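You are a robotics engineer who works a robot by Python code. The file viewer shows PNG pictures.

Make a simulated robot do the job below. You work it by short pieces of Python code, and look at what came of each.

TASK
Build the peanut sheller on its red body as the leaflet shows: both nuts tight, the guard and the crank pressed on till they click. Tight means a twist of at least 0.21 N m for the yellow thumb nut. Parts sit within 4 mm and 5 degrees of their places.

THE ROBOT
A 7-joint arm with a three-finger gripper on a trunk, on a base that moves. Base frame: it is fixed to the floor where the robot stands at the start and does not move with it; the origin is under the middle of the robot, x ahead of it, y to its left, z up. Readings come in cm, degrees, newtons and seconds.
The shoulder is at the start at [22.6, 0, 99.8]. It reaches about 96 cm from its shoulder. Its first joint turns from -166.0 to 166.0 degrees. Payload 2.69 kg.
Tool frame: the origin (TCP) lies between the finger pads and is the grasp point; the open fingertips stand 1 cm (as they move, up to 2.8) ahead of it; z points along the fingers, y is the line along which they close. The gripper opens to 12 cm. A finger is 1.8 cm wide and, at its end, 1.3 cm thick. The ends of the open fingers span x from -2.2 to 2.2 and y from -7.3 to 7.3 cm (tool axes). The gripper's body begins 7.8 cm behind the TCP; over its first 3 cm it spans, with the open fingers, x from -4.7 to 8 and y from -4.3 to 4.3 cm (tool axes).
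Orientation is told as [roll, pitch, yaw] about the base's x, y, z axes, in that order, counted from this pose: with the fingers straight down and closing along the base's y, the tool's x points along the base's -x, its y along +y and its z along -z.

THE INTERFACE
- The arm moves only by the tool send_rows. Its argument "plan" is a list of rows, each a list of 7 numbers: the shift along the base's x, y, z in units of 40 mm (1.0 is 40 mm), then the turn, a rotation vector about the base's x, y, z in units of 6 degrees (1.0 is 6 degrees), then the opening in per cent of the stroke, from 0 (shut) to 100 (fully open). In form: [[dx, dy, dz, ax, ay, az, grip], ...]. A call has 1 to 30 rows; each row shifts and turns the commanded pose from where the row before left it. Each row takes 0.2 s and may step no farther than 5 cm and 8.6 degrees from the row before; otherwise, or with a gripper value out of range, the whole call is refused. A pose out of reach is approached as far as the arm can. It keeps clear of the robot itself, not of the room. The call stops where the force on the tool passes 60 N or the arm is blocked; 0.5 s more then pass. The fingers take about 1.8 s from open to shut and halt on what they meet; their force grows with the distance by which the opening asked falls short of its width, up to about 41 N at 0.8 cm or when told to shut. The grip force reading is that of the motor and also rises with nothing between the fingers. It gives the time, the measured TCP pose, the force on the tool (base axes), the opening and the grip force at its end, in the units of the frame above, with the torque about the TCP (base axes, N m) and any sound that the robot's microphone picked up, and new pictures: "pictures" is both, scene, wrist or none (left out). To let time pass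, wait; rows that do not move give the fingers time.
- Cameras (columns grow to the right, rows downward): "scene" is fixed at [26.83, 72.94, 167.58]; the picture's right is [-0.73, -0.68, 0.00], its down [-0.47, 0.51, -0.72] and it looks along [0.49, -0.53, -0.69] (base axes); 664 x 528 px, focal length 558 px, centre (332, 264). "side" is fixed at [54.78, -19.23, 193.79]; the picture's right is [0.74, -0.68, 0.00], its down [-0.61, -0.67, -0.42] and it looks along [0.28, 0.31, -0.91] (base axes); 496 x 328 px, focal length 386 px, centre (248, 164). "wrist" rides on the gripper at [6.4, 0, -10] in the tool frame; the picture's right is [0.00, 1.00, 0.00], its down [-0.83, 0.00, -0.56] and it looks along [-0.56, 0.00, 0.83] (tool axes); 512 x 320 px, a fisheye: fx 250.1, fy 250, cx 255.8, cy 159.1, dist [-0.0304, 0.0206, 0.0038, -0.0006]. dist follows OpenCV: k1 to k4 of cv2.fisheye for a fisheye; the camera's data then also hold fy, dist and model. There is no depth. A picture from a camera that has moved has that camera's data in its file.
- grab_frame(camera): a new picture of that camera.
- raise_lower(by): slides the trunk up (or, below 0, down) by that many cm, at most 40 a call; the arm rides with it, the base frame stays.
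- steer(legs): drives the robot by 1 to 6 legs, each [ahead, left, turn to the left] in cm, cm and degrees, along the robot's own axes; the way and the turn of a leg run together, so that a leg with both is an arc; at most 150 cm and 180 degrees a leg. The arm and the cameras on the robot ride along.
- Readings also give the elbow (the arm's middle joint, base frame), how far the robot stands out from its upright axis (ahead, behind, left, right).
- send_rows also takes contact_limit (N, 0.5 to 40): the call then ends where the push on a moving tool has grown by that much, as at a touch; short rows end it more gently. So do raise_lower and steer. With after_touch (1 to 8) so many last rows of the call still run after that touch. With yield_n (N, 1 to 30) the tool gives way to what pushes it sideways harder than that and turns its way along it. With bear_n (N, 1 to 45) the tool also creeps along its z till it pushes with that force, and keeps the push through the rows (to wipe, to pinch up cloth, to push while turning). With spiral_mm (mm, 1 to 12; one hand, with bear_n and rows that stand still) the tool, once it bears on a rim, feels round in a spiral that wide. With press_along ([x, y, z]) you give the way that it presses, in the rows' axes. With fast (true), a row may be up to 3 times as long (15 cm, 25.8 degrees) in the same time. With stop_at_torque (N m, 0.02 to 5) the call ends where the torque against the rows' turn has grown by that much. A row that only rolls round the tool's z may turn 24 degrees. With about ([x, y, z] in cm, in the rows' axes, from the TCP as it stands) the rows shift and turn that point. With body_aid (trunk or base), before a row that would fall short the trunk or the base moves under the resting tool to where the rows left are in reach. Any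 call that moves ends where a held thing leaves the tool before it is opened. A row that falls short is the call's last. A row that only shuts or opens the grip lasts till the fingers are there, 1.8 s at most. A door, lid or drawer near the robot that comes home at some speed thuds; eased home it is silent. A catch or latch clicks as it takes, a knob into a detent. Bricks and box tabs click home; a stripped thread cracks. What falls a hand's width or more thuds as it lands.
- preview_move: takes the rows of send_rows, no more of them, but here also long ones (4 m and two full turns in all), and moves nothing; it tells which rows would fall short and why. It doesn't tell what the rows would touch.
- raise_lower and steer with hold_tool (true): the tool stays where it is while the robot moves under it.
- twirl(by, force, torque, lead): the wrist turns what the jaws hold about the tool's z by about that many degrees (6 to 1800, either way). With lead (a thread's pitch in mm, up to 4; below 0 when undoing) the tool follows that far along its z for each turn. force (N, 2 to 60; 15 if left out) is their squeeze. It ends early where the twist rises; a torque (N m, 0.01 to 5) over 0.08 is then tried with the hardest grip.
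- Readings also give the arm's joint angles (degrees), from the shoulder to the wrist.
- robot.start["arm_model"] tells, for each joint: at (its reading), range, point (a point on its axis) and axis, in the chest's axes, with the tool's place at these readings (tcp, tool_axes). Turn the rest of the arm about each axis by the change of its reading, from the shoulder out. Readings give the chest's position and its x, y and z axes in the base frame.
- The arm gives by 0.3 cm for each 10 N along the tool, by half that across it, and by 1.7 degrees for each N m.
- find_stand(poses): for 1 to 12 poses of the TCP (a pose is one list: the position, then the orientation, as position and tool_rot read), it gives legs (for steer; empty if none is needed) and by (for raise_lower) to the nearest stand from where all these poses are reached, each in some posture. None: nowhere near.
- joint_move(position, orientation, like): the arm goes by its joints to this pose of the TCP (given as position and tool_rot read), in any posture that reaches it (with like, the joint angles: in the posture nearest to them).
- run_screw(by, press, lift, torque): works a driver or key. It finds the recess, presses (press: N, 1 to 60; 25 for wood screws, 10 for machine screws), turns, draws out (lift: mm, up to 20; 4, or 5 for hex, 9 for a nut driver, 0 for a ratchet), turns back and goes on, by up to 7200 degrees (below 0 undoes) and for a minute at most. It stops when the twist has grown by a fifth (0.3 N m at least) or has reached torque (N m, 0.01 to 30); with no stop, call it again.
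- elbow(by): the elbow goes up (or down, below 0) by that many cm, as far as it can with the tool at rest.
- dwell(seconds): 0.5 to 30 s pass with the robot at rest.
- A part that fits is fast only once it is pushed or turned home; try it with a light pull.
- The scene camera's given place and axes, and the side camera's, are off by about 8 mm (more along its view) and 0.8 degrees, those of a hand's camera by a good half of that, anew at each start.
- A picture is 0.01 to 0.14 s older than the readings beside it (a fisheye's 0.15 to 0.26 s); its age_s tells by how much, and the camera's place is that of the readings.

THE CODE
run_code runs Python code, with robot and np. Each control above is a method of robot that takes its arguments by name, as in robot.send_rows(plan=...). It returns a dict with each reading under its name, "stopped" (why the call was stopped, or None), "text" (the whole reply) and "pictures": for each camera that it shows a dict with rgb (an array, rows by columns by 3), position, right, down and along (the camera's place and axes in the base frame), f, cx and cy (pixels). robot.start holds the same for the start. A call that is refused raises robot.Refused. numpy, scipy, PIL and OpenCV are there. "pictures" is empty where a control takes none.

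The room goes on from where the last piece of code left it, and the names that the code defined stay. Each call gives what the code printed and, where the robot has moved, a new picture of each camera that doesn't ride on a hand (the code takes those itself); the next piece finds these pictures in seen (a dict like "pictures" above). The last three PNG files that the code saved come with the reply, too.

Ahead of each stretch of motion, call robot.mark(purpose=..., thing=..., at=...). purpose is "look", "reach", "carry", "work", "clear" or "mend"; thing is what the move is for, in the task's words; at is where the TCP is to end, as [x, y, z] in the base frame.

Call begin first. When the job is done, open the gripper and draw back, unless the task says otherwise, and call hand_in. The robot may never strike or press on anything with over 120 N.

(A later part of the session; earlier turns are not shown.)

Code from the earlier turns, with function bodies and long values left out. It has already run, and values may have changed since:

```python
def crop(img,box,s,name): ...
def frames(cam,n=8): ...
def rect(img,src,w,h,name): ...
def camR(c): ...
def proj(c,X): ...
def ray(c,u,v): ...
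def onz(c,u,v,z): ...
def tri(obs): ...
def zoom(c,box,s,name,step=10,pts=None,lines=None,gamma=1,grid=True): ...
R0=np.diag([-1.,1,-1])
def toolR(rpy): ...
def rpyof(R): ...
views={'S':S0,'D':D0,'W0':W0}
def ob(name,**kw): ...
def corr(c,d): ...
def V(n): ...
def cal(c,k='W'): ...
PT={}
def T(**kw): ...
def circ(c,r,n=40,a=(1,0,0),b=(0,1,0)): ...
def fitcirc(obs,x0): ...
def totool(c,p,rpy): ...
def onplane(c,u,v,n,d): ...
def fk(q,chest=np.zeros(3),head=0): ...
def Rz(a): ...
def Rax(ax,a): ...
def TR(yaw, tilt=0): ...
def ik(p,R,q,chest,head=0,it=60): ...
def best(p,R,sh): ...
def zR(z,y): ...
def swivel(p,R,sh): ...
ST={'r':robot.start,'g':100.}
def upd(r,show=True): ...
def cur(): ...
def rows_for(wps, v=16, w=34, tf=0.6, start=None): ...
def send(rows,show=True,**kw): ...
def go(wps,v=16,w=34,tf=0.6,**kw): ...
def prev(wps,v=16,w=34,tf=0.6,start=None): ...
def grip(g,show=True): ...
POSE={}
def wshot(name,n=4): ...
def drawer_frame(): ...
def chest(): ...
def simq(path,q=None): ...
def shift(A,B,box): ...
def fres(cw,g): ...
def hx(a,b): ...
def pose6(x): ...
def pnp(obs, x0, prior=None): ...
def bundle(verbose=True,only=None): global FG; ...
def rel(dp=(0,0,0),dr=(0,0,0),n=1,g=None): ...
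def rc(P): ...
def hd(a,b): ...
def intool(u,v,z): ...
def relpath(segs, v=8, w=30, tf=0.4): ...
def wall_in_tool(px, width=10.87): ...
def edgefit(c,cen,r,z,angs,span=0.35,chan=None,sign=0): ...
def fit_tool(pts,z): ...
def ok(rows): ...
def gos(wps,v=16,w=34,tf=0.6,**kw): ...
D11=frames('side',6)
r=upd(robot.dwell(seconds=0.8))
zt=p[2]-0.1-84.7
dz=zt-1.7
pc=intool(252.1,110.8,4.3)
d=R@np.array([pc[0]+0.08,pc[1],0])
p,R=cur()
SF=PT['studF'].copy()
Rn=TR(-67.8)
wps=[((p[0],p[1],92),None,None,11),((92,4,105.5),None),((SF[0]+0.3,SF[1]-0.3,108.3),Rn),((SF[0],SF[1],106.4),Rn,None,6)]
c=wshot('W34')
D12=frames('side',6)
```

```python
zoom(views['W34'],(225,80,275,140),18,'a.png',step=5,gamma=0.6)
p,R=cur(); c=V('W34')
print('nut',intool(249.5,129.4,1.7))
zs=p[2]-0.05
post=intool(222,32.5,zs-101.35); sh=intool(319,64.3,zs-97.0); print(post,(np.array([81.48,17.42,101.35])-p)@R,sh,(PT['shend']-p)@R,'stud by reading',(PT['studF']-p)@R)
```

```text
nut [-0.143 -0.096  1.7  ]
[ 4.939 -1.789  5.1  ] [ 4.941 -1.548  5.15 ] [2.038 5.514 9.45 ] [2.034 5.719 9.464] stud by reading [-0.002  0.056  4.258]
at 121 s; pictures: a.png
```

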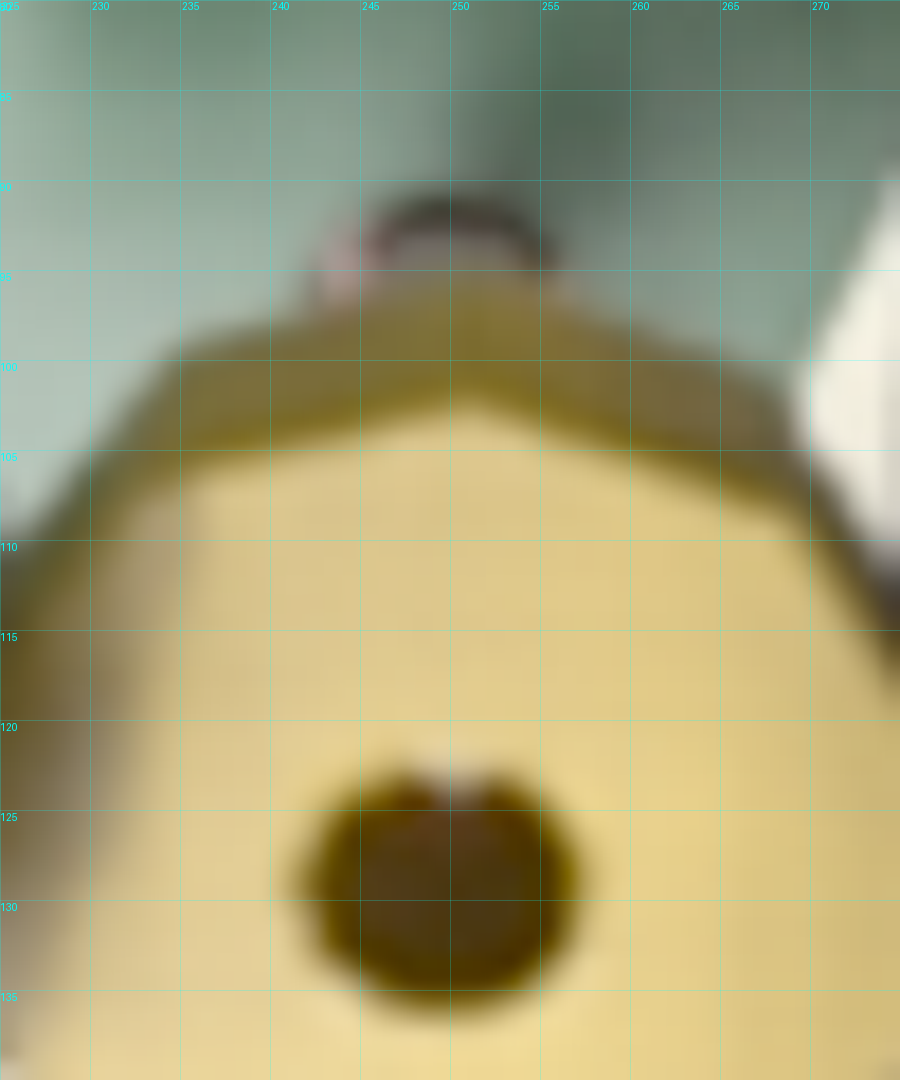

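```python
sb=intool(250.3,92.5,6.85); print(sb)
d=R@np.array([0.08,-0.03,0])
robot.mark(purpose='carry',thing='thumb nut',at=[SF[0],SF[1],105.3])
r=send(rel((d[0],d[1],-0.4),n=1)+rel((0,0,-2.4),n=12),contact_limit=4); print(r['text'][-300:])
c=wshot('W35'); zoom(c,(190,70,310,180),7,'a.png',step=5,gamma=0.8)
```

```text
[ 0.282 -0.114  6.85 ]
t 124.5 stop stopped in row 13: the force on the tool changed by as much as was asked; the commanded pose now lies on the row's line, as far along as the tool got p [84.83, 13.35, 103.77] rot [-0.1, 0.0, -67.7] F [-0.5, -0.5, -0.5] M [-0.01, 0.03, 0.01] open 2.93 ff 40.4 q [49.8, 111.2, -72.9, 96.1, -66.4, 103.6, -59.8] elb [61.08, -11.89, 117.45] chz 103.43 {"joints allow a turn about the tool's z of": [230.0, -110.0], 'stopped in row 13': "the force on the tool changed by as much as was asked; the commanded pose now lies on the row's line, as far along as the tool got"}
.0]
stands out: [75.4, 30.6, 30.6, 30.6]
chest position: [27.13, 11.06, 103.43]
chest axes: [[1.0, 0.0018, 0.0], [-0.0018, 1.0, 0.0], [0.0, 0.0, 1.0]]
stopped in row 13: the force on the tool changed by as much as was asked; the commanded pose now lies on the row's line, as far along as the tool got
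at 125 s; pictures: scene, side, a.png
```

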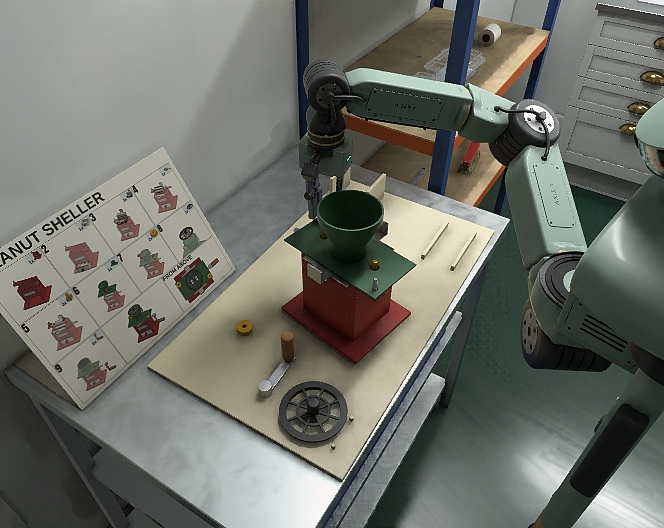

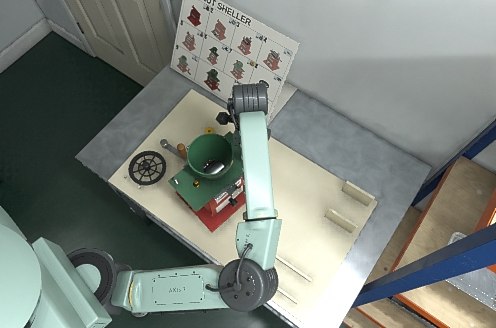

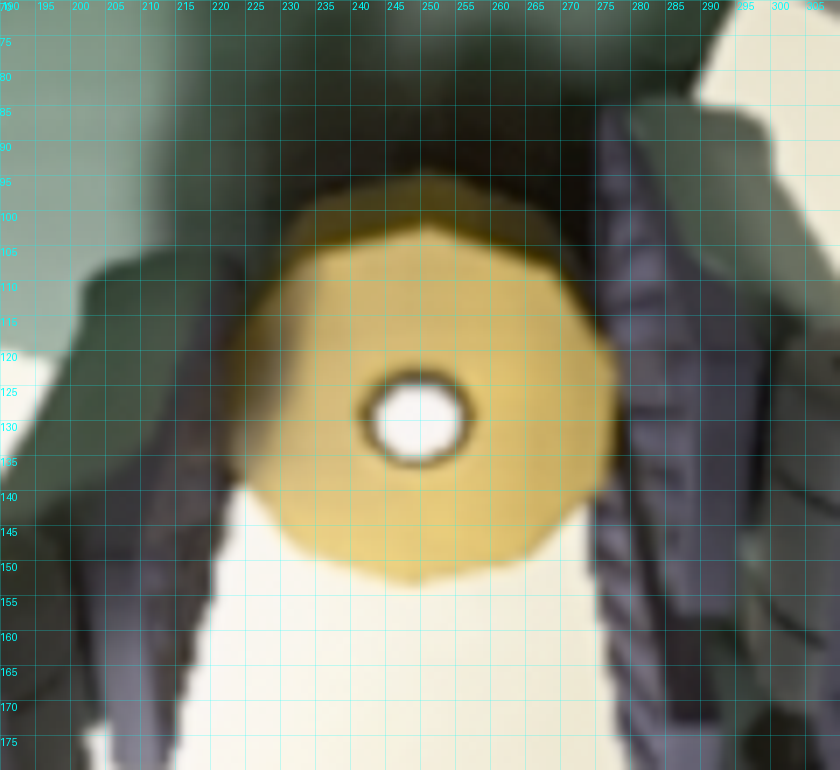

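```python
robot.mark(purpose='work',thing='thumb nut',at=[84.83,13.4,103.1])
r=upd(robot.twirl(by=720,lead=1.25,torque=0.28)); print(r['text'])
c=wshot('W36'); zoom(c,(150,30,350,200),6,'a.png',step=10,gamma=0.8)
```

```text
t 161.9 stop None p [84.78, 13.47, 103.43] rot [0.2, -0.5, 111.7] F [-0.2, 0.4, -0.2] M [-0.04, -0.01, 0.01] open 4.45 ff 0.1 q [52.9, 123.9, -83.6, 96.1, -55.1, 91.8, 114.2] elb [57.72, -10.25, 123.54] chz 103.42 {'mean force': [0.13, 0.18, 0.28], 'fingers rolled': 720.0, 'strokes': 5}
t: 161.9
position: [84.78, 13.47, 103.43]
tool_rot: [0.2, -0.5, 111.7]
contact_force: [-0.2, 0.4, -0.2]
mean force: [0.13, 0.18, 0.28]
ft_torque: [-0.04, -0.01, 0.01]
opening: 4.45
finger_force: 0.1
joint angles: [52.9, 123.9, -83.6, 96.1, -55.1, 91.8, 114.2]
elbow: [57.72, -10.25, 123.54]
trunk travel left (down, up): [-61.2, 0.1]
robot x, y, heading: [14.48, 11.06, 0.0]
stands out: [75.6, 30.6, 30.6, 30.6]
chest position: [27.02, 11.06, 103.42]
chest axes: [[1.0, 0.0018, 0.0], [-0.0018, 1.0, 0.0], [0.0, 0.0, 1.0]]
fingers rolled: 720.0
strokes: 5
at 162 s; pictures: scene, side, a.png
```

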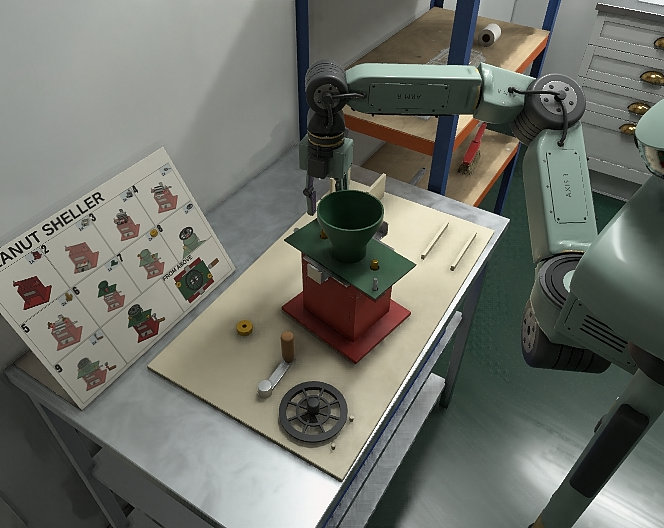

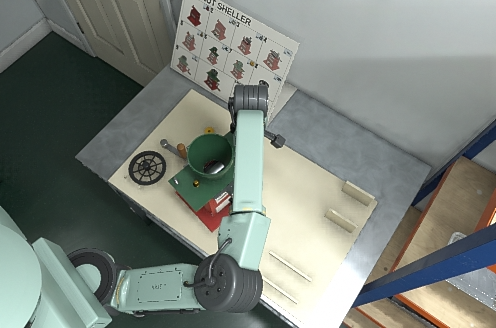

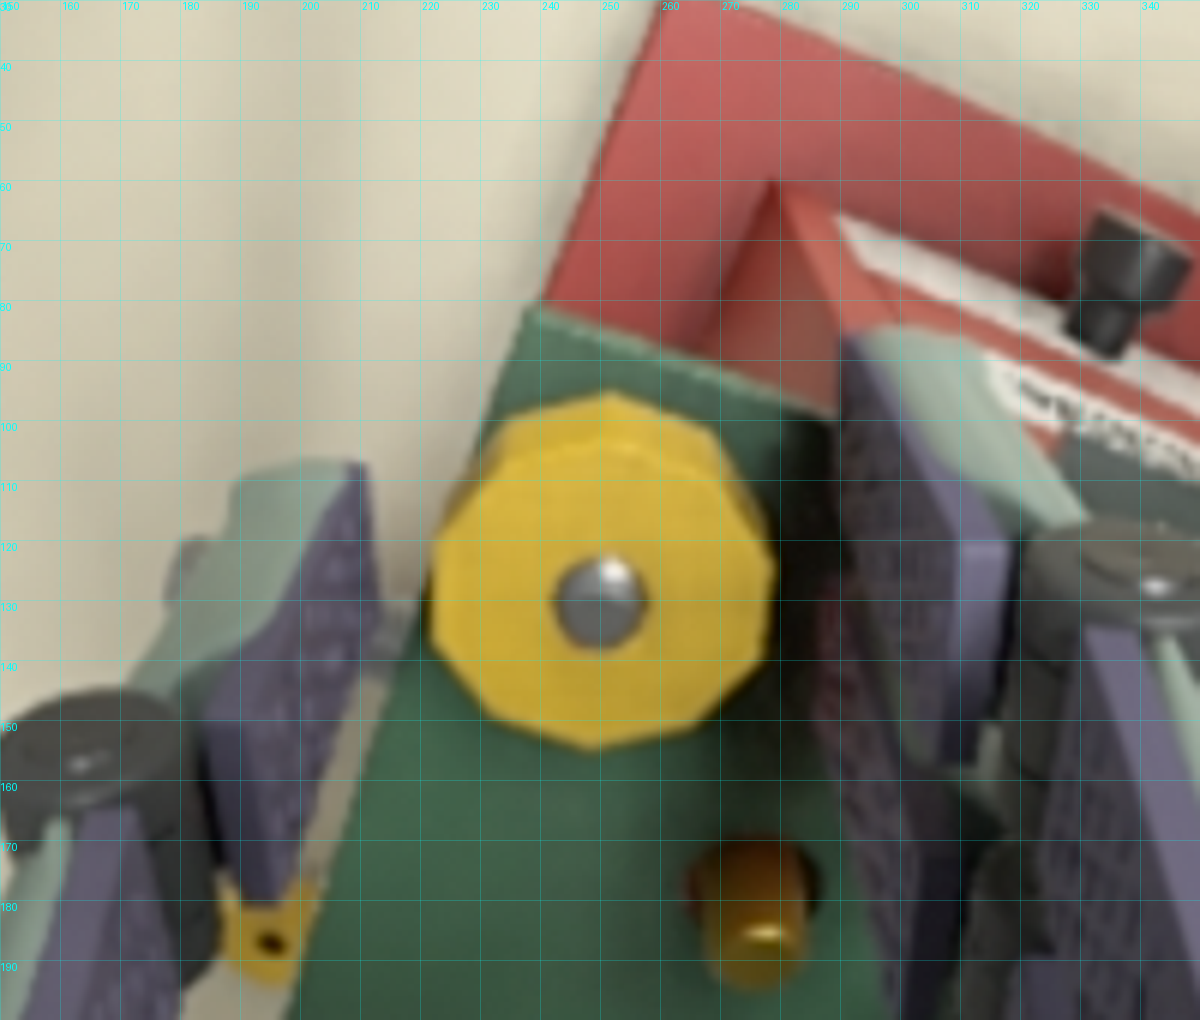

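```python
r=upd(robot.twirl(by=1800,lead=1.25,torque=0.28)); print(r['text'])
c=wshot('W37'); zoom(c,(150,30,350,200),6,'a.png',step=10,gamma=0.8)
```

```text
t 215.4 stop the twist at the wrist rose to the torque asked for p [84.87, 13.43, 103.28] rot [-0.6, -0.1, 144.1] F [-0.5, 0.7, -0.1] M [0.0, 0.03, 0.02] open 4.45 ff 0.1 q [51.6, 115.7, -77.0, 96.6, -62.5, 98.1, 86.1] elb [59.69, -11.89, 119.81] chz 103.27 {'mean force': [0.14, -0.22, 0.03], 'fingers rolled': 701.0, 'strokes': 6}
t: 215.4
position: [84.87, 13.43, 103.28]
tool_rot: [-0.6, -0.1, 144.1]
contact_force: [-0.5, 0.7, -0.1]
mean force: [0.14, -0.22, 0.03]
ft_torque: [0.0, 0.03, 0.02]
opening: 4.45
finger_force: 0.1
joint angles: [51.6, 115.7, -77.0, 96.6, -62.5, 98.1, 86.1]
elbow: [59.69, -11.89, 119.81]
trunk travel left (down, up): [-61.0, 0.3]
robot x, y, heading: [14.48, 11.06, 0.0]
stands out: [78.1, 30.6, 30.6, 30.6]
chest position: [27.13, 11.0, 103.27]
chest axes: [[1.0, 0.0018, 0.0], [-0.0018, 1.0, 0.0], [0.0, 0.0, 1.0]]
fingers rolled: 701.0
strokes: 6
stopped: the twist at the wrist rose to the torque asked for
at 215 s; pictures: scene, side, a.png
```

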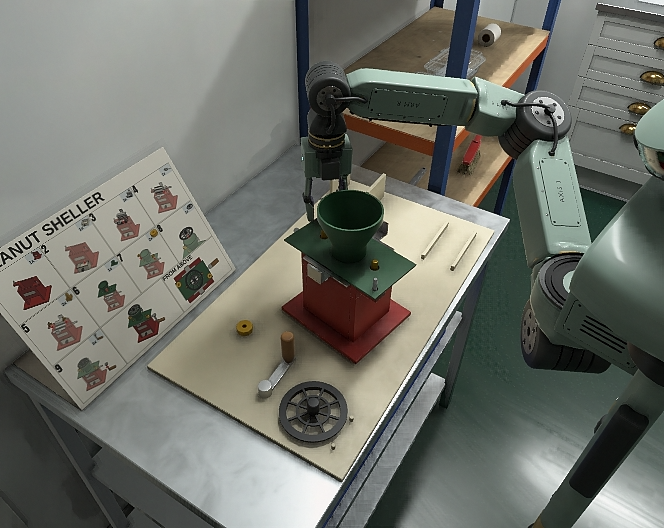

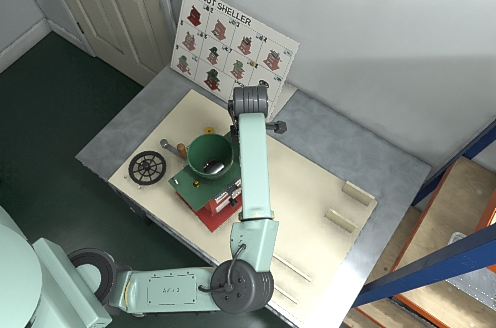

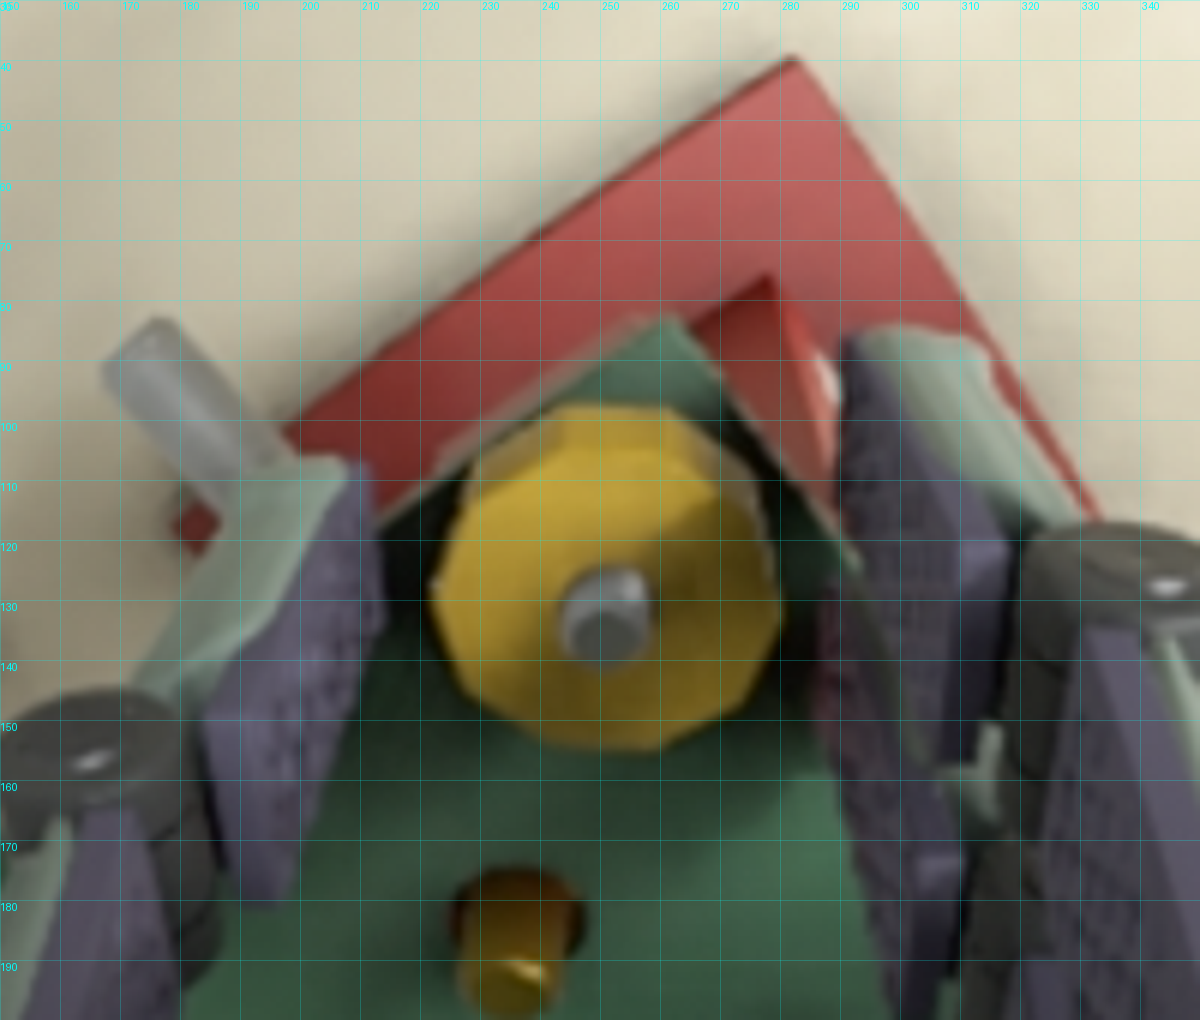

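```python
HX=np.array([75.35,17.35])
def sdf(P,guard=False):
    P=np.atleast_2d(P); r=np.linalg.norm(P[:,:2]-HX,axis=1); out=[]
    def cyl(R_,top): return np.where((r<R_)&(P[:,2]<top),-np.minimum(R_-r,top-P[:,2]),np.hypot(np.maximum(r-R_,0),np.maximum(P[:,2]-top,0)))
    def box(lo,hi): d=np.maximum(np.array(lo)-P,P-np.array(hi)); return np.linalg.norm(np.maximum(d,0),axis=1)+np.minimum(d.max(1),0)
    out=[cyl(5.9,110.6 if guard else 109.8),box((64.3,11.4,80),(86.5,23.3,102.3)),box((73.6,8.1,98),(77.1,26.7,102))]
    if guard: out.append(cyl(1.2,113.2))
    return np.min(out,0)
def armclear(sh,e,w,guard=False):
    u=(w-sh)/np.linalg.norm(w-sh); n=(e-sh)-((e-sh)@u)*u; n/=np.linalg.norm(n); e2=e+3.5*n; t=np.linspace(0,1,15)[:,None]
    return min((sdf(sh+t*(e2-sh),guard)-5.3).min(),(sdf(e2+t*(w-e2),guard)-4.8).min(),(sdf(e,guard)-7.5).min(),(sdf(w,guard)-6.5).min())
def scan(p,R,sh,guard=False,sw=(40,50,60,70,80,90)):
    sh=np.array(sh,float); w=np.array(p)-23.54*R[:,2]; o={x[0]:x for x in swivel(p,R,sh)}
    return ' '.join('%d:%d/%.0f'%(s,o[s][5],armclear(sh,o[s][1],w,guard)) for s in sw) if o else 'far'
def crank_R(phi,beta,a,r):
    a=np.array(a,float); r=np.array(r,float); t=np.cross(a,r); h=np.cos(np.radians(beta))*r+np.sin(np.radians(beta))*t
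    z=-np.sin(np.radians(phi))*a+np.cos(np.radians(phi))*h; x=np.cos(np.radians(phi))*a+np.sin(np.radians(phi))*h
    return np.c_[x,np.cross(z,x),z]
rt=Rz(-75.2)@[1,0,0]
for sh in[(28,45,103.6),(30,40,103.6),(26,40,103.6),(30,50,103.6)]:
    print(sh,' swivel:joint margin/clearance')
    print(' nut1 ',scan((86.35,34.6,86.4),R0,sh)); print(' studN',scan((65.9,21.25,103.2),R0,sh)); print(' guard',scan((64,38.1,87.5),R0,sh)); print(' gup  ',scan((75.35,17.35,116.3),R0,sh))
    print(' crank',scan((72.3,41.6,86),crank_R(50,40,(0,0,1),rt),sh,True))
for sh in[(45,-10,103.6),(48,-20,103.6),(50,-28,103.6),(44,0,103.6)]:
    for phi,be in[(50,40),(45,40),(50,55)]:
        R=crank_R(phi,be,(1,0,0),(0,0,-1)); print(sh,phi,be,scan(np.array([91.5,17.5,97])-1.5*R[:,2],R,sh,True,sw=(20,40,60,70,80,90)))
```

```text
(28, 45, 103.6)  swivel:joint margin/clearance
 nut1  40:0/5 50:4/3 60:10/2 70:16/0 80:22/-1 90:20/-1
 studN 40:-20/11 50:-13/11 60:-5/11 70:2/11 80:9/11 90:8/11
 guard 40:-15/11 50:-6/11 60:2/11 70:11/10 80:18/9 90:18/7
 gup   40:-18/24 50:-14/23 60:-9/22 70:-4/21 80:0/20 90:-3/19
 crank 40:-12/18 50:-3/16 60:5/13 70:8/10 80:8/8 90:8/6
(30, 40, 103.6)  swivel:joint margin/clearance
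 nut1  40:-3/4 50:2/2 60:8/1 70:15/-1 80:22/-3 90:20/-4
 studN 40:-22/11 50:-13/11 60:-5/11 70:2/11 80:10/11 90:8/11
 guard 40:-16/11 50:-7/11 60:1/10 70:10/9 80:13/8 90:13/6
 gup   40:-22/24 50:-17/24 60:-11/23 70:-5/22 80:0/20 90:-3/19
 crank 40:-12/17 50:-3/14 60:5/11 70:7/7 80:7/4 90:3/1
(26, 40, 103.6)  swivel:joint margin/clearance
 nut1  40:0/4 50:5/3 60:11/1 70:17/-0 80:23/-2 90:20/-2
 studN 40:-21/11 50:-13/11 60:-5/11 70:2/11 80:9/11 90:8/11
 guard 40:-15/11 50:-6/11 60:2/11 70:11/9 80:20/8 90:20/6
 gup   40:-19/24 50:-14/23 60:-9/23 70:-4/22 80:0/20 90:-3/19
 crank 40:-10/17 50:-2/15 60:6/12 70:14/9 80:14/6 90:7/4
(30, 50, 103.6)  swivel:joint margin/clearance
 nut1  40:-1/6 50:3/4 60:9/3 70:16/2 80:22/1 90:20/0
 studN 40:-20/11 50:-12/11 60:-5/11 70:2/11 80:9/11 90:8/11
 guard 40:-15/11 50:-6/11 60:2/11 70:11/11 80:16/10 90:16/9
 gup   40:-17/24 50:-13/23 60:-8/22 70:-3/21 80:0/20 90:-3/19
 crank 40:-12/19 50:-3/17 60:4/15 70:4/12 80:4/10 90:4/9
(45, -10, 103.6) 50 40 20:4/11 40:7/14 60:7/15 70:6/15 80:5/15 90:4/15
(45, -10, 103.6) 45 40 20:1/13 40:6/16 60:14/16 70:13/16 80:12/16 90:10/16
(45, -10, 103.6) 50 55 20:6/13 40:9/16 60:11/16 70:11/16 80:10/16 90:9/16
(48, -20, 103.6) 50 40 20:6/16 40:11/16 60:13/17 70:13/17 80:12/17 90:10/17
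(48, -20, 103.6) 45 40 20:2/17 40:7/17 60:15/18 70:19/18 80:19/18 90:17/17
(48, -20, 103.6) 50 55 20:6/16 40:11/17 60:18/18 70:19/18 80:18/18 90:17/18
(50, -28, 103.6) 50 40 20:10/16 40:13/17 60:14/17 70:14/17 80:13/17 90:11/17
(50, -28, 103.6) 45 40 20:5/17 40:10/18 60:16/18 70:20/18 80:21/18 90:19/18
(50, -28, 103.6) 50 55 20:9/17 40:14/18 60:20/19 70:22/19 80:21/19 90:20/19
(44, 0, 103.6) 50 40 20:0/8 40:2/10 60:2/12 70:1/12 80:0/11 90:-1/11
(44, 0, 103.6) 45 40 20:0/10 40:5/12 60:8/14 70:7/14 80:6/14 90:3/13
(44, 0, 103.6) 50 55 20:0/8 40:3/11 60:4/13 70:4/13 80:3/13 90:2/12
at 215 s; pictures: none, as the robot has not moved
```

```python
for sh in[(27,50,103.6),(28,53,103.6),(29,51,103.6)]:
    print(sh)
    print(' nut1 ',scan((86.35,34.6,86.4),R0,sh)); print(' studN',scan((65.9,21.25,103.2),R0,sh)); print(' guard',scan((64,38.1,87.5),R0,sh))
    for z in(114.3,115.3): print(' gup  ',z,scan((75.35,17.35,z),R0,sh,sw=(60,70,75,80,85,90)))
    print(' crank',scan((72.3,41.6,86),crank_R(50,40,(0,0,1),rt),sh,True))
    print(' hold ',scan((86.35,34.6,104),R0,sh))
print('now hold',scan((86.35,34.6,106),R0,(37,11,103.4)))
```

```text
(27, 50, 103.6)
 nut1  40:1/6 50:6/5 60:11/3 70:17/2 80:23/2 90:20/1
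 studN 40:-19/11 50:-12/11 60:-4/11 70:2/11 80:10/11 90:8/11
 guard 40:-14/11 50:-6/11 60:2/11 70:11/11 80:20/10 90:20/9
 gup   114.3 60:-6/21 70:-1/20 75:0/19 80:2/19 85:0/18 90:-1/17
 gup   115.3 60:-6/21 70:-2/20 75:0/20 80:1/19 85:0/19 90:-2/18
 crank 40:-11/19 50:-3/17 60:5/15 70:9/13 80:9/11 90:9/10
 hold  40:-8/16 50:-3/15 60:0/14 70:5/12 80:10/11 90:6/9
(28, 53, 103.6)
 nut1  40:1/6 50:5/5 60:11/4 70:17/3 80:23/2 90:20/2
 studN 40:-18/11 50:-11/11 60:-4/11 70:2/11 80:10/11 90:8/11
 guard 40:-14/11 50:-6/11 60:2/11 70:11/11 80:20/10 90:20/10
 gup   114.3 60:-5/20 70:-1/20 75:0/19 80:1/19 85:0/18 90:-2/17
 gup   115.3 60:-5/21 70:-1/20 75:0/20 80:0/19 85:-1/19 90:-3/18
 crank 40:-12/20 50:-3/18 60:5/16 70:8/14 80:8/13 90:8/12
 hold  40:-8/16 50:-4/16 60:0/14 70:5/13 80:10/11 90:6/10
(29, 51, 103.6)
 nut1  40:0/6 50:4/5 60:10/3 70:16/2 80:22/1 90:20/1
 studN 40:-19/11 50:-12/11 60:-4/11 70:2/11 80:10/11 90:8/11
 guard 40:-15/11 50:-6/11 60:2/11 70:11/11 80:19/10 90:19/9
 gup   114.3 60:-6/21 70:-2/20 75:0/19 80:2/19 85:0/18 90:-1/18
 gup   115.3 60:-7/21 70:-2/21 75:0/20 80:1/19 85:0/19 90:-2/18
 crank 40:-12/20 50:-3/18 60:5/15 70:6/13 80:6/11 90:6/10
 hold  40:-10/16 50:-5/15 60:0/14 70:4/12 80:10/11 90:6/9
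now hold 40:-16/15 50:-10/13 60:-4/11 70:2/8 80:8/5 90:5/3
at 215 s; pictures: none, as the robot has not moved
```

```python
c=V('W2'); Q=np.array([onz(c,*q,84.7) for q in[(225,149),(236,153.5),(241.5,163),(240.5,173),(233.5,181),(223.5,183.5),(214,179.5),(208,170),(209,160),(215.5,152)]]); Q-=Q.mean(0)
va=np.degrees(np.angle(np.sum(np.exp(10j*np.arctan2(Q[:,1],Q[:,0])))))/10; print('vertex heading',va)
# the tool's x should point at a vertex
ys=va+36*np.arange(-10,1); yn=ys[np.argmin(abs(ys+170))]; print(yn)
ST['g']=37.
p,R=cur(); N1=PT['nut1'].copy(); Rn=TR(yn)
wps=[((p[0],p[1],107),None,37,8),((89,18,108),None),((88.5,28,108),TR((yn-216)/2)),((N1[0],N1[1],106.5),Rn,40)]
robot.mark(purpose='reach',thing='thumb nut',at=[N1[0],N1[1],86.4])
gos(wps,v=14)
zoom(frames('side',4),(170,110,270,210),8,'a.png',grid=False)
```

```text
vertex heading -12.788672183798983
-156.78867218379898
t 219.1 stop None p [86.49, 34.71, 106.29] rot [-0.1, 0.0, -156.6] F [-0.2, -1.1, -0.1] M [-0.02, 0.02, 0.04] open 4.82 ff 0.1 q [16.9, 113.5, -77.2, 76.8, -69.0, 106.8, 42.4] elb [69.53, 5.01, 118.34] chz 103.2 {"joints allow a turn about the tool's z of": [130.0, -210.0]}
at 219 s; pictures: scene, side, a.png
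```

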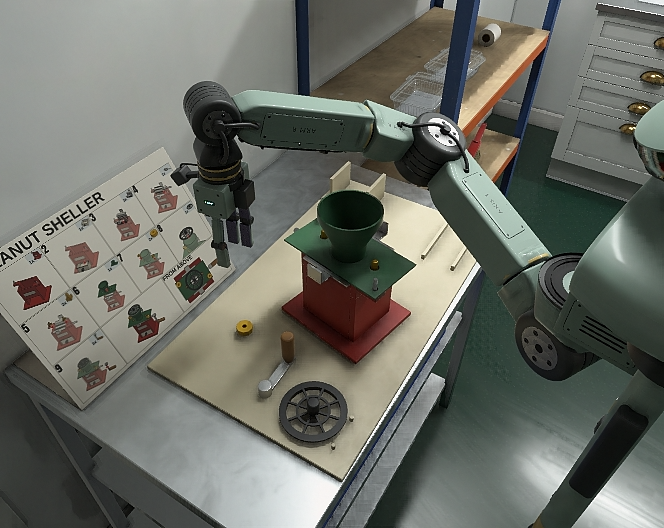

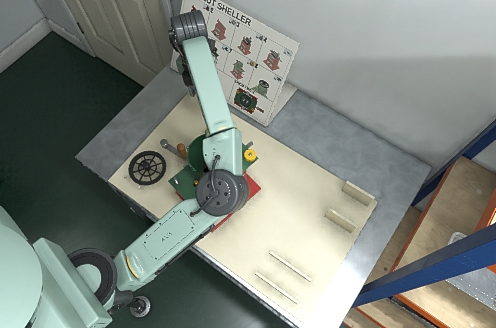

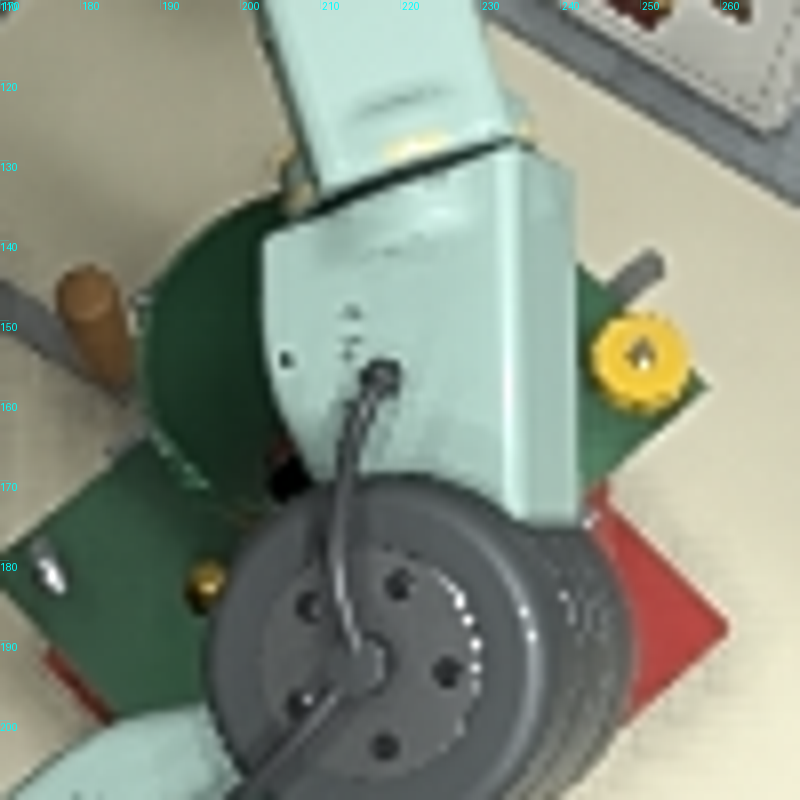

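```python
p,R=cur()
for f in np.linspace(0,1,6):
    sh=np.array([37,11,103.3])+f*np.array([-9.5,41,0]); print(np.round(sh),scan(p,R,sh,sw=(70,75,80,85,90,95)))
robot.mark(purpose='reach',thing='thumb nut',at=[N1[0],N1[1],86.4])
r=upd(robot.steer(legs=[[-9.5,41,0]],hold_tool=True)); print(r['robot x, y, heading'],r['chest position'])
c=wshot('W38'); zoom(c,(0,0,512,320),2.8,'a.png',step=20,pts=list(PT.values()),grid=False)
```

```text
[ 37.  11. 103.] 70:1/8 75:4/7 80:7/5 85:7/4 90:5/2 95:2/1
[ 35.  19. 103.] 70:1/9 75:4/7 80:7/6 85:8/4 90:5/2 95:2/1
[ 33.  27. 103.] 70:1/10 75:4/8 80:7/6 85:8/5 90:5/3 95:2/2
[ 31.  36. 103.] 70:1/11 75:4/10 80:8/8 85:7/7 90:4/5 95:2/4
[ 29.  44. 103.] 70:2/13 75:5/12 80:8/10 85:7/9 90:4/8 95:2/7
[ 28.  52. 103.] 70:4/14 75:6/13 80:8/12 85:6/12 90:4/11 95:2/10
t 227.9 stop None p [86.42, 34.25, 106.34] rot [-0.1, 0.1, -156.7] F [0.0, 0.8, 0.4] M [0.02, -0.01, -0.03] open 4.82 ff 0.0 q [46.2, 109.7, -76.6, 55.6, -80.3, 111.8, -9.6] elb [53.21, 29.9, 116.1] chz 103.13 {}
[5.35, 51.35, 0.2] [17.66, 51.56, 103.13]
at 228 s; pictures: scene, side, a.png
```

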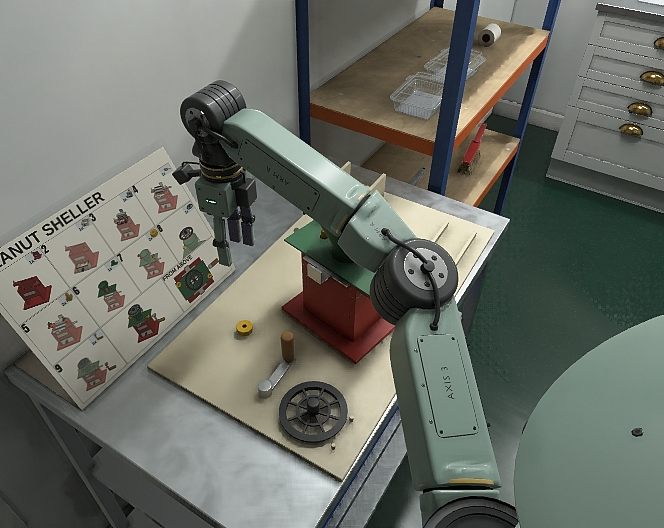

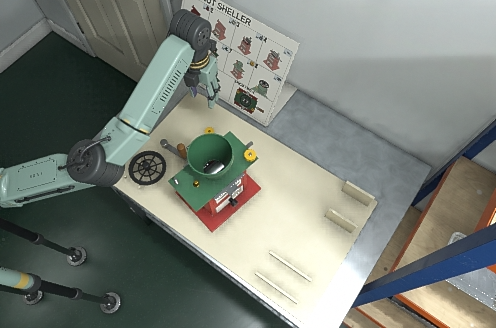

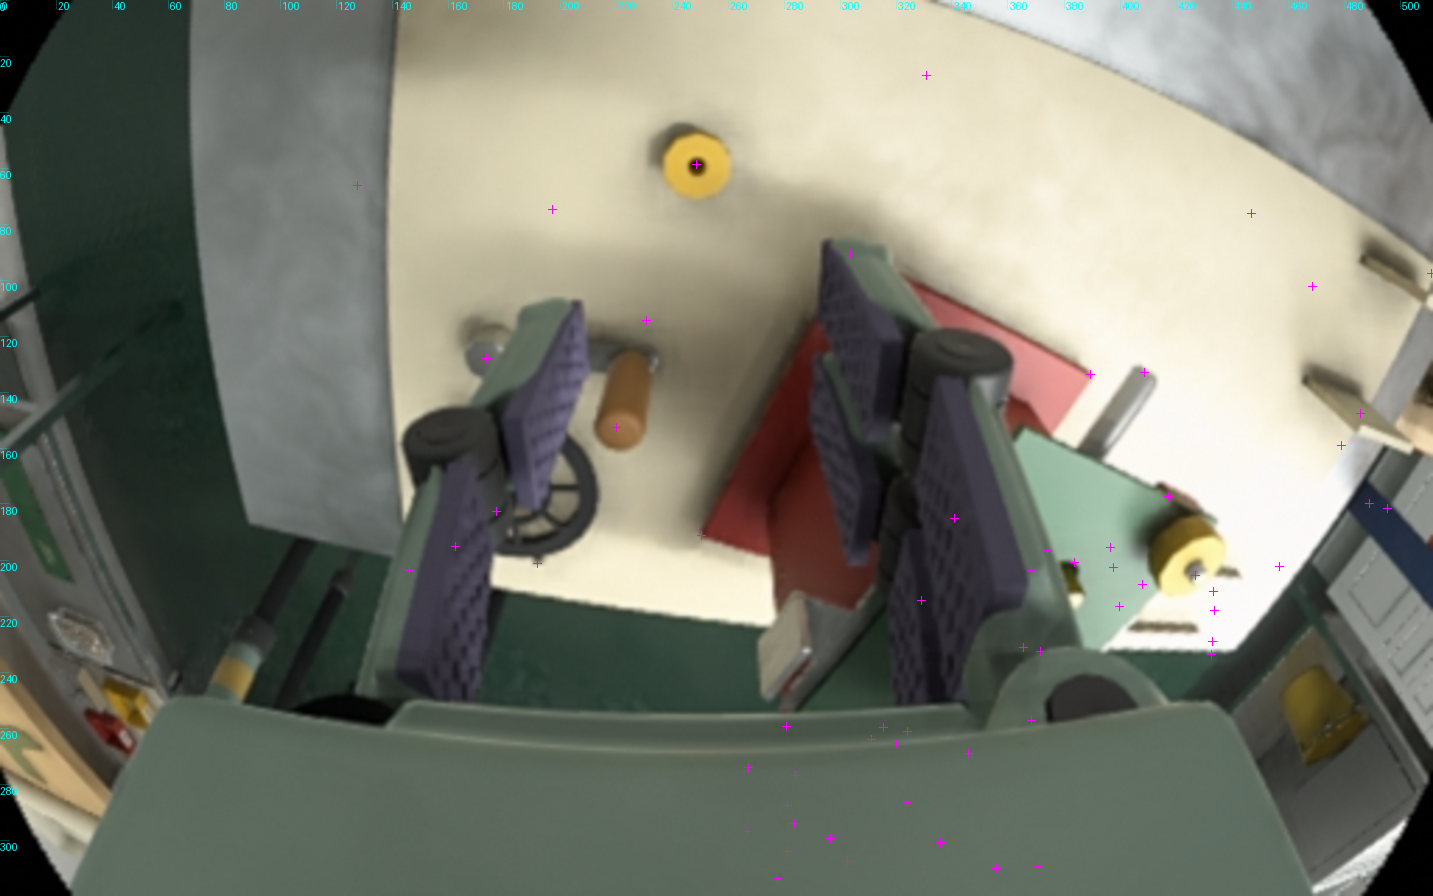

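```python
robot.mark(purpose='reach',thing='thumb nut',at=[N1[0],N1[1],86.4])
gos([((N1[0]-0.02,N1[1]-0.02,89.3),Rn,40)],v=13)
def clear_now(guard=False):
    ch,hd=chest(); J=fk(np.array(ST['r']['joint angles']),ch,hd)[2]; return armclear(J[1],J[3],J[5],guard)
print('clearance',clear_now())
c=wshot('W39'); zoom(c,(190,60,310,170),9,'a.png',step=5)
```

```text
t 230.3 stop None p [86.39, 34.42, 89.27] rot [-0.1, 0.0, -156.7] F [0.2, -1.0, 0.1] M [0.01, -0.06, -0.04] open 4.82 ff 0.0 q [53.3, 98.2, -86.0, 73.1, -83.1, 96.3, -2.6] elb [51.93, 25.19, 108.31] chz 103.26 {"joints allow a turn about the tool's z of": [180.0, -170.0]}
clearance 1.7997899430288733
at 230 s; pictures: scene, side, a.png
```

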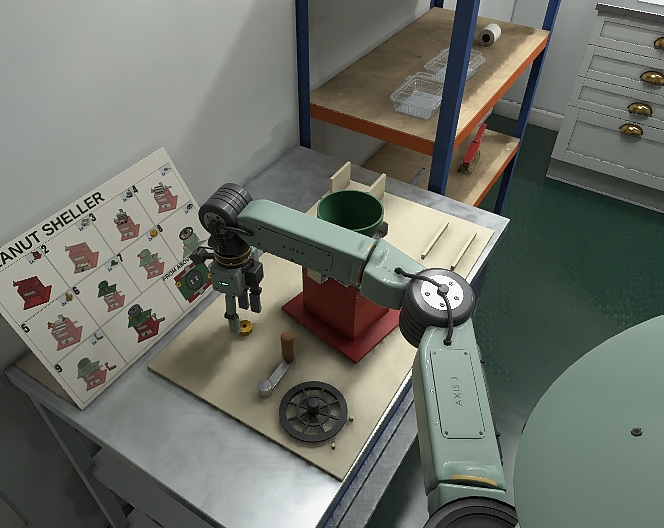

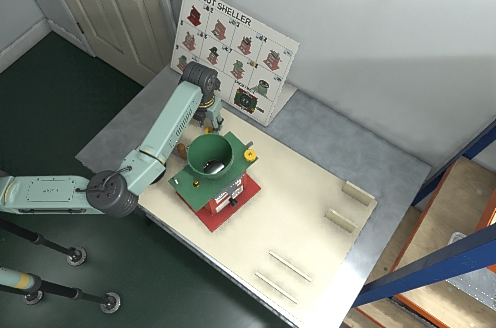

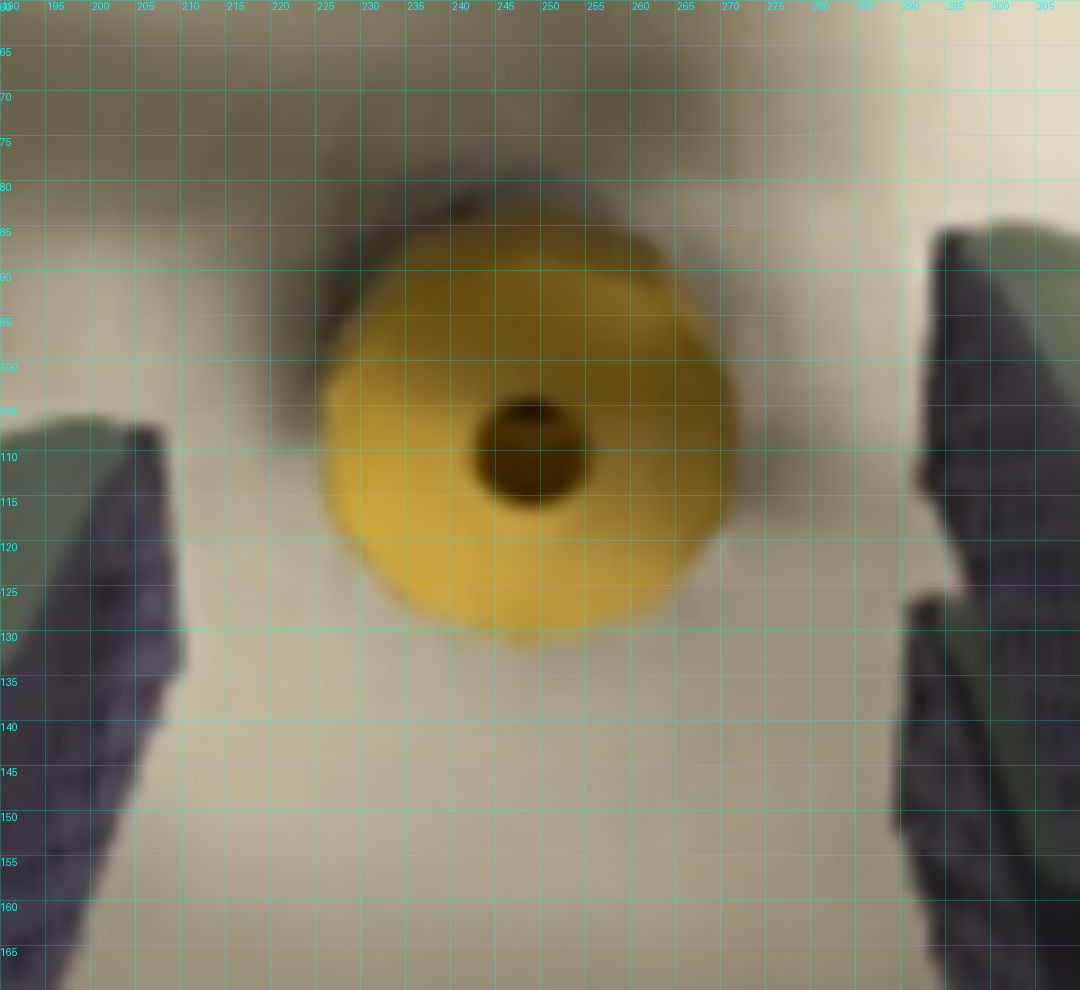

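```python
p,R=cur(); print(p, rpyof(R), ST['g'])
c=wshot('W40')
zoom(views['W40'],(160,40,360,200),4,'a.png',20)
```

```text
[86.39 34.42 89.27] [  -0.1    0.  -156.7] 40.0
at 230 s; pictures: a.png
```

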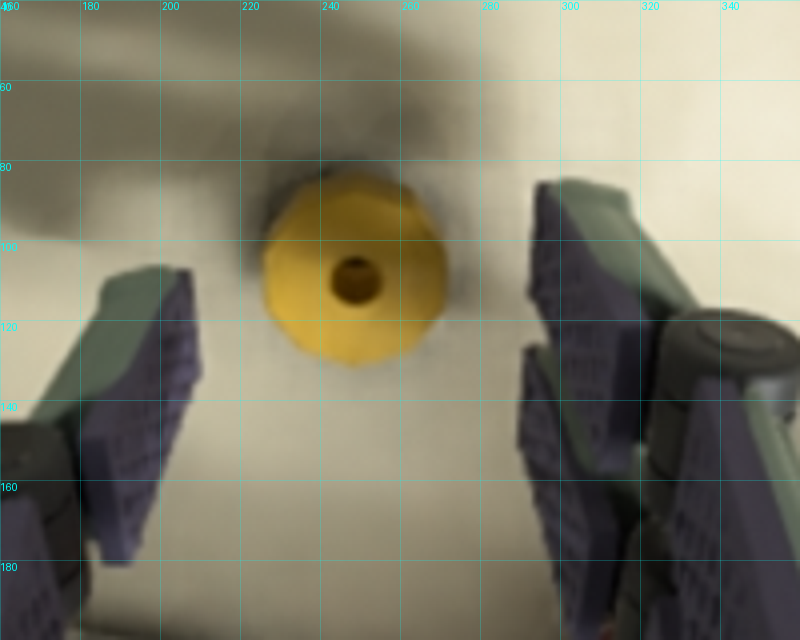

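```python
p,R=cur()
pc=intool(249.1,110.4,4.5); print(pc)
d=R@np.array([pc[0]+0.08,pc[1],0]); print(d)
robot.mark(purpose='reach',thing='second yellow thumb nut',at=list(p+d+np.array([0,0,-2.8])))
rows=relpath([(d*0.9+np.array([0,0,-1.0]),None,40),(d+np.array([0,0,-2.8]),None,34)],v=5)
print(len(rows),np.sum(rows,0)[:3]*4)
if ok(rows): r=send(rows)
c=wshot('W41')
zoom(views['W41'],(160,40,360,200),4,'a.png',20)
```

```text
[-0.172 -0.166  4.5  ]
[-0.15   0.116  0.   ]
5 [-0.15   0.116 -2.8  ]
t 231.6 stop None p [86.19, 34.67, 86.36] rot [-0.1, 0.0, -156.7] F [0.5, -0.1, 0.0] M [0.0, -0.03, 0.01] open 4.05 ff 0.0 q [53.8, 96.2, -87.5, 74.7, -84.5, 94.1, -1.9] elb [51.83, 25.09, 107.04] chz 103.27 {"joints allow a turn about the tool's z of": [170.0, -170.0]}
at 232 s; pictures: scene, side, a.png
```

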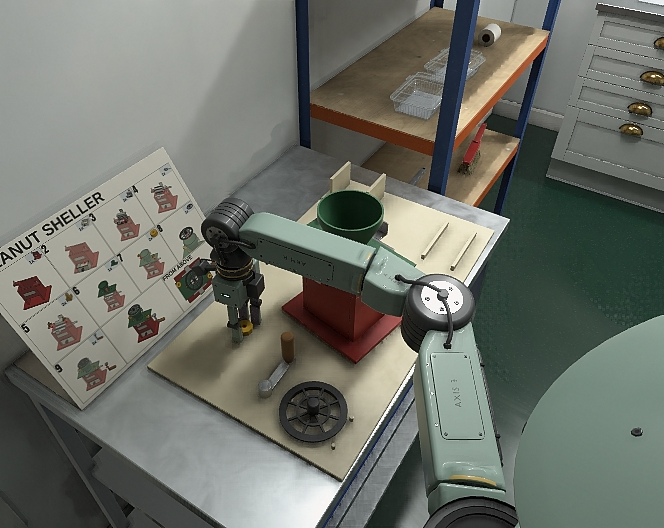

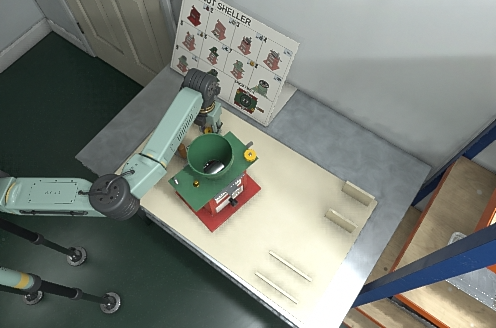

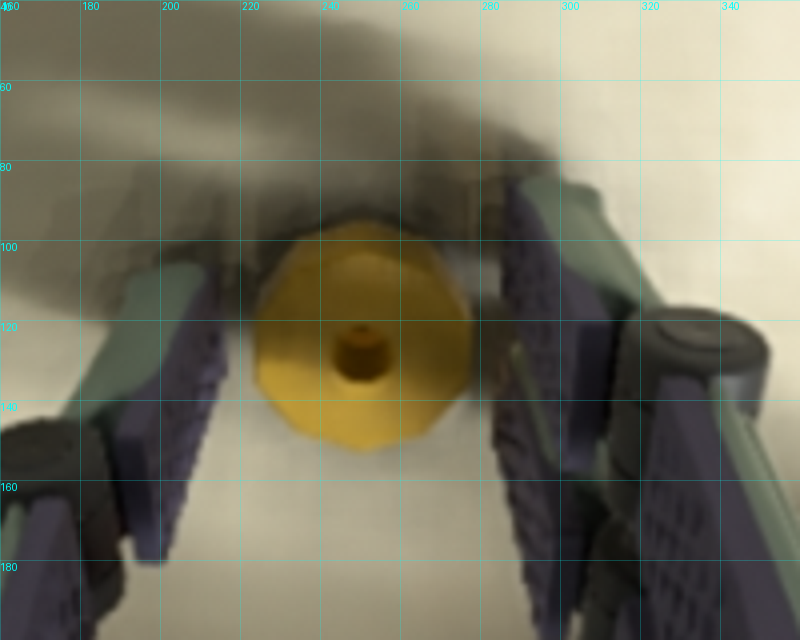

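```python
r=grip(12)
c=wshot('W42')
zoom(views['W42'],(160,40,360,200),4,'a.png',20)
print([ (k,np.round(POSE[k][0],2),np.round(rpyof(POSE[k][1]),1)) for k in POSE if k[0]=='W' and k[1:].isdigit() and int(k[1:])>=30])
```

```text
t 232.6 stop None p [86.19, 34.66, 86.35] rot [-0.1, 0.0, -156.7] F [0.0, -0.4, 0.7] M [-0.03, -0.02, 0.02] open 3.01 ff 40.8 q [53.8, 96.2, -87.5, 74.7, -84.5, 94.1, -1.9] elb [51.83, 25.09, 107.04] chz 103.26 {'mean force': [0.08, -0.04, 0.33], "joints allow a turn about the tool's z of": [170.0, -170.0]}
[('W30', array([98.83, -2.91, 90.75]), array([ -0.2,  -0.1, -59.7])), ('W31', array([98.86, -2.91, 91.07]), array([ -0.1,  -0.1, -59.7])), ('W32', array([95.43,  1.52, 89.06]), array([  0. ,   0. , -67.8])), ('W33', array([95.42,  1.63, 86.32]), array([  0. ,   0. , -67.8])), ('W34', array([ 84.78,  13.43, 106.5 ]), array([  0. ,   0. , -67.8])), ('W35', array([ 84.83,  13.35, 103.77]), array([ -0.1,   0. , -67.7])), ('W36', array([ 84.78,  13.47, 103.43]), array([  0.2,  -0.5, 111.7])), ('W37', array([ 84.87,  13.43, 103.28]), array([ -0.6,  -0.1, 144.1])), ('W38', array([ 86.42,  34.25, 106.34]), array([  -0.1,    0.1, -156.7])), ('W39', array([86.39, 34.42, 89.27]), array([  -0.1,    0. , -156.7])), ('W40', array([86.39, 34.42, 89.27]), array([  -0.1,    0. , -156.7])), ('W41', array([86.19, 34.67, 86.36]), array([  -0.1,    0. , -156.7])), ('W42', array([86.19, 34.66, 86.35]), array([  -0.1,    0. , -156.7]))]
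at 233 s; pictures: scene, side, a.png
```

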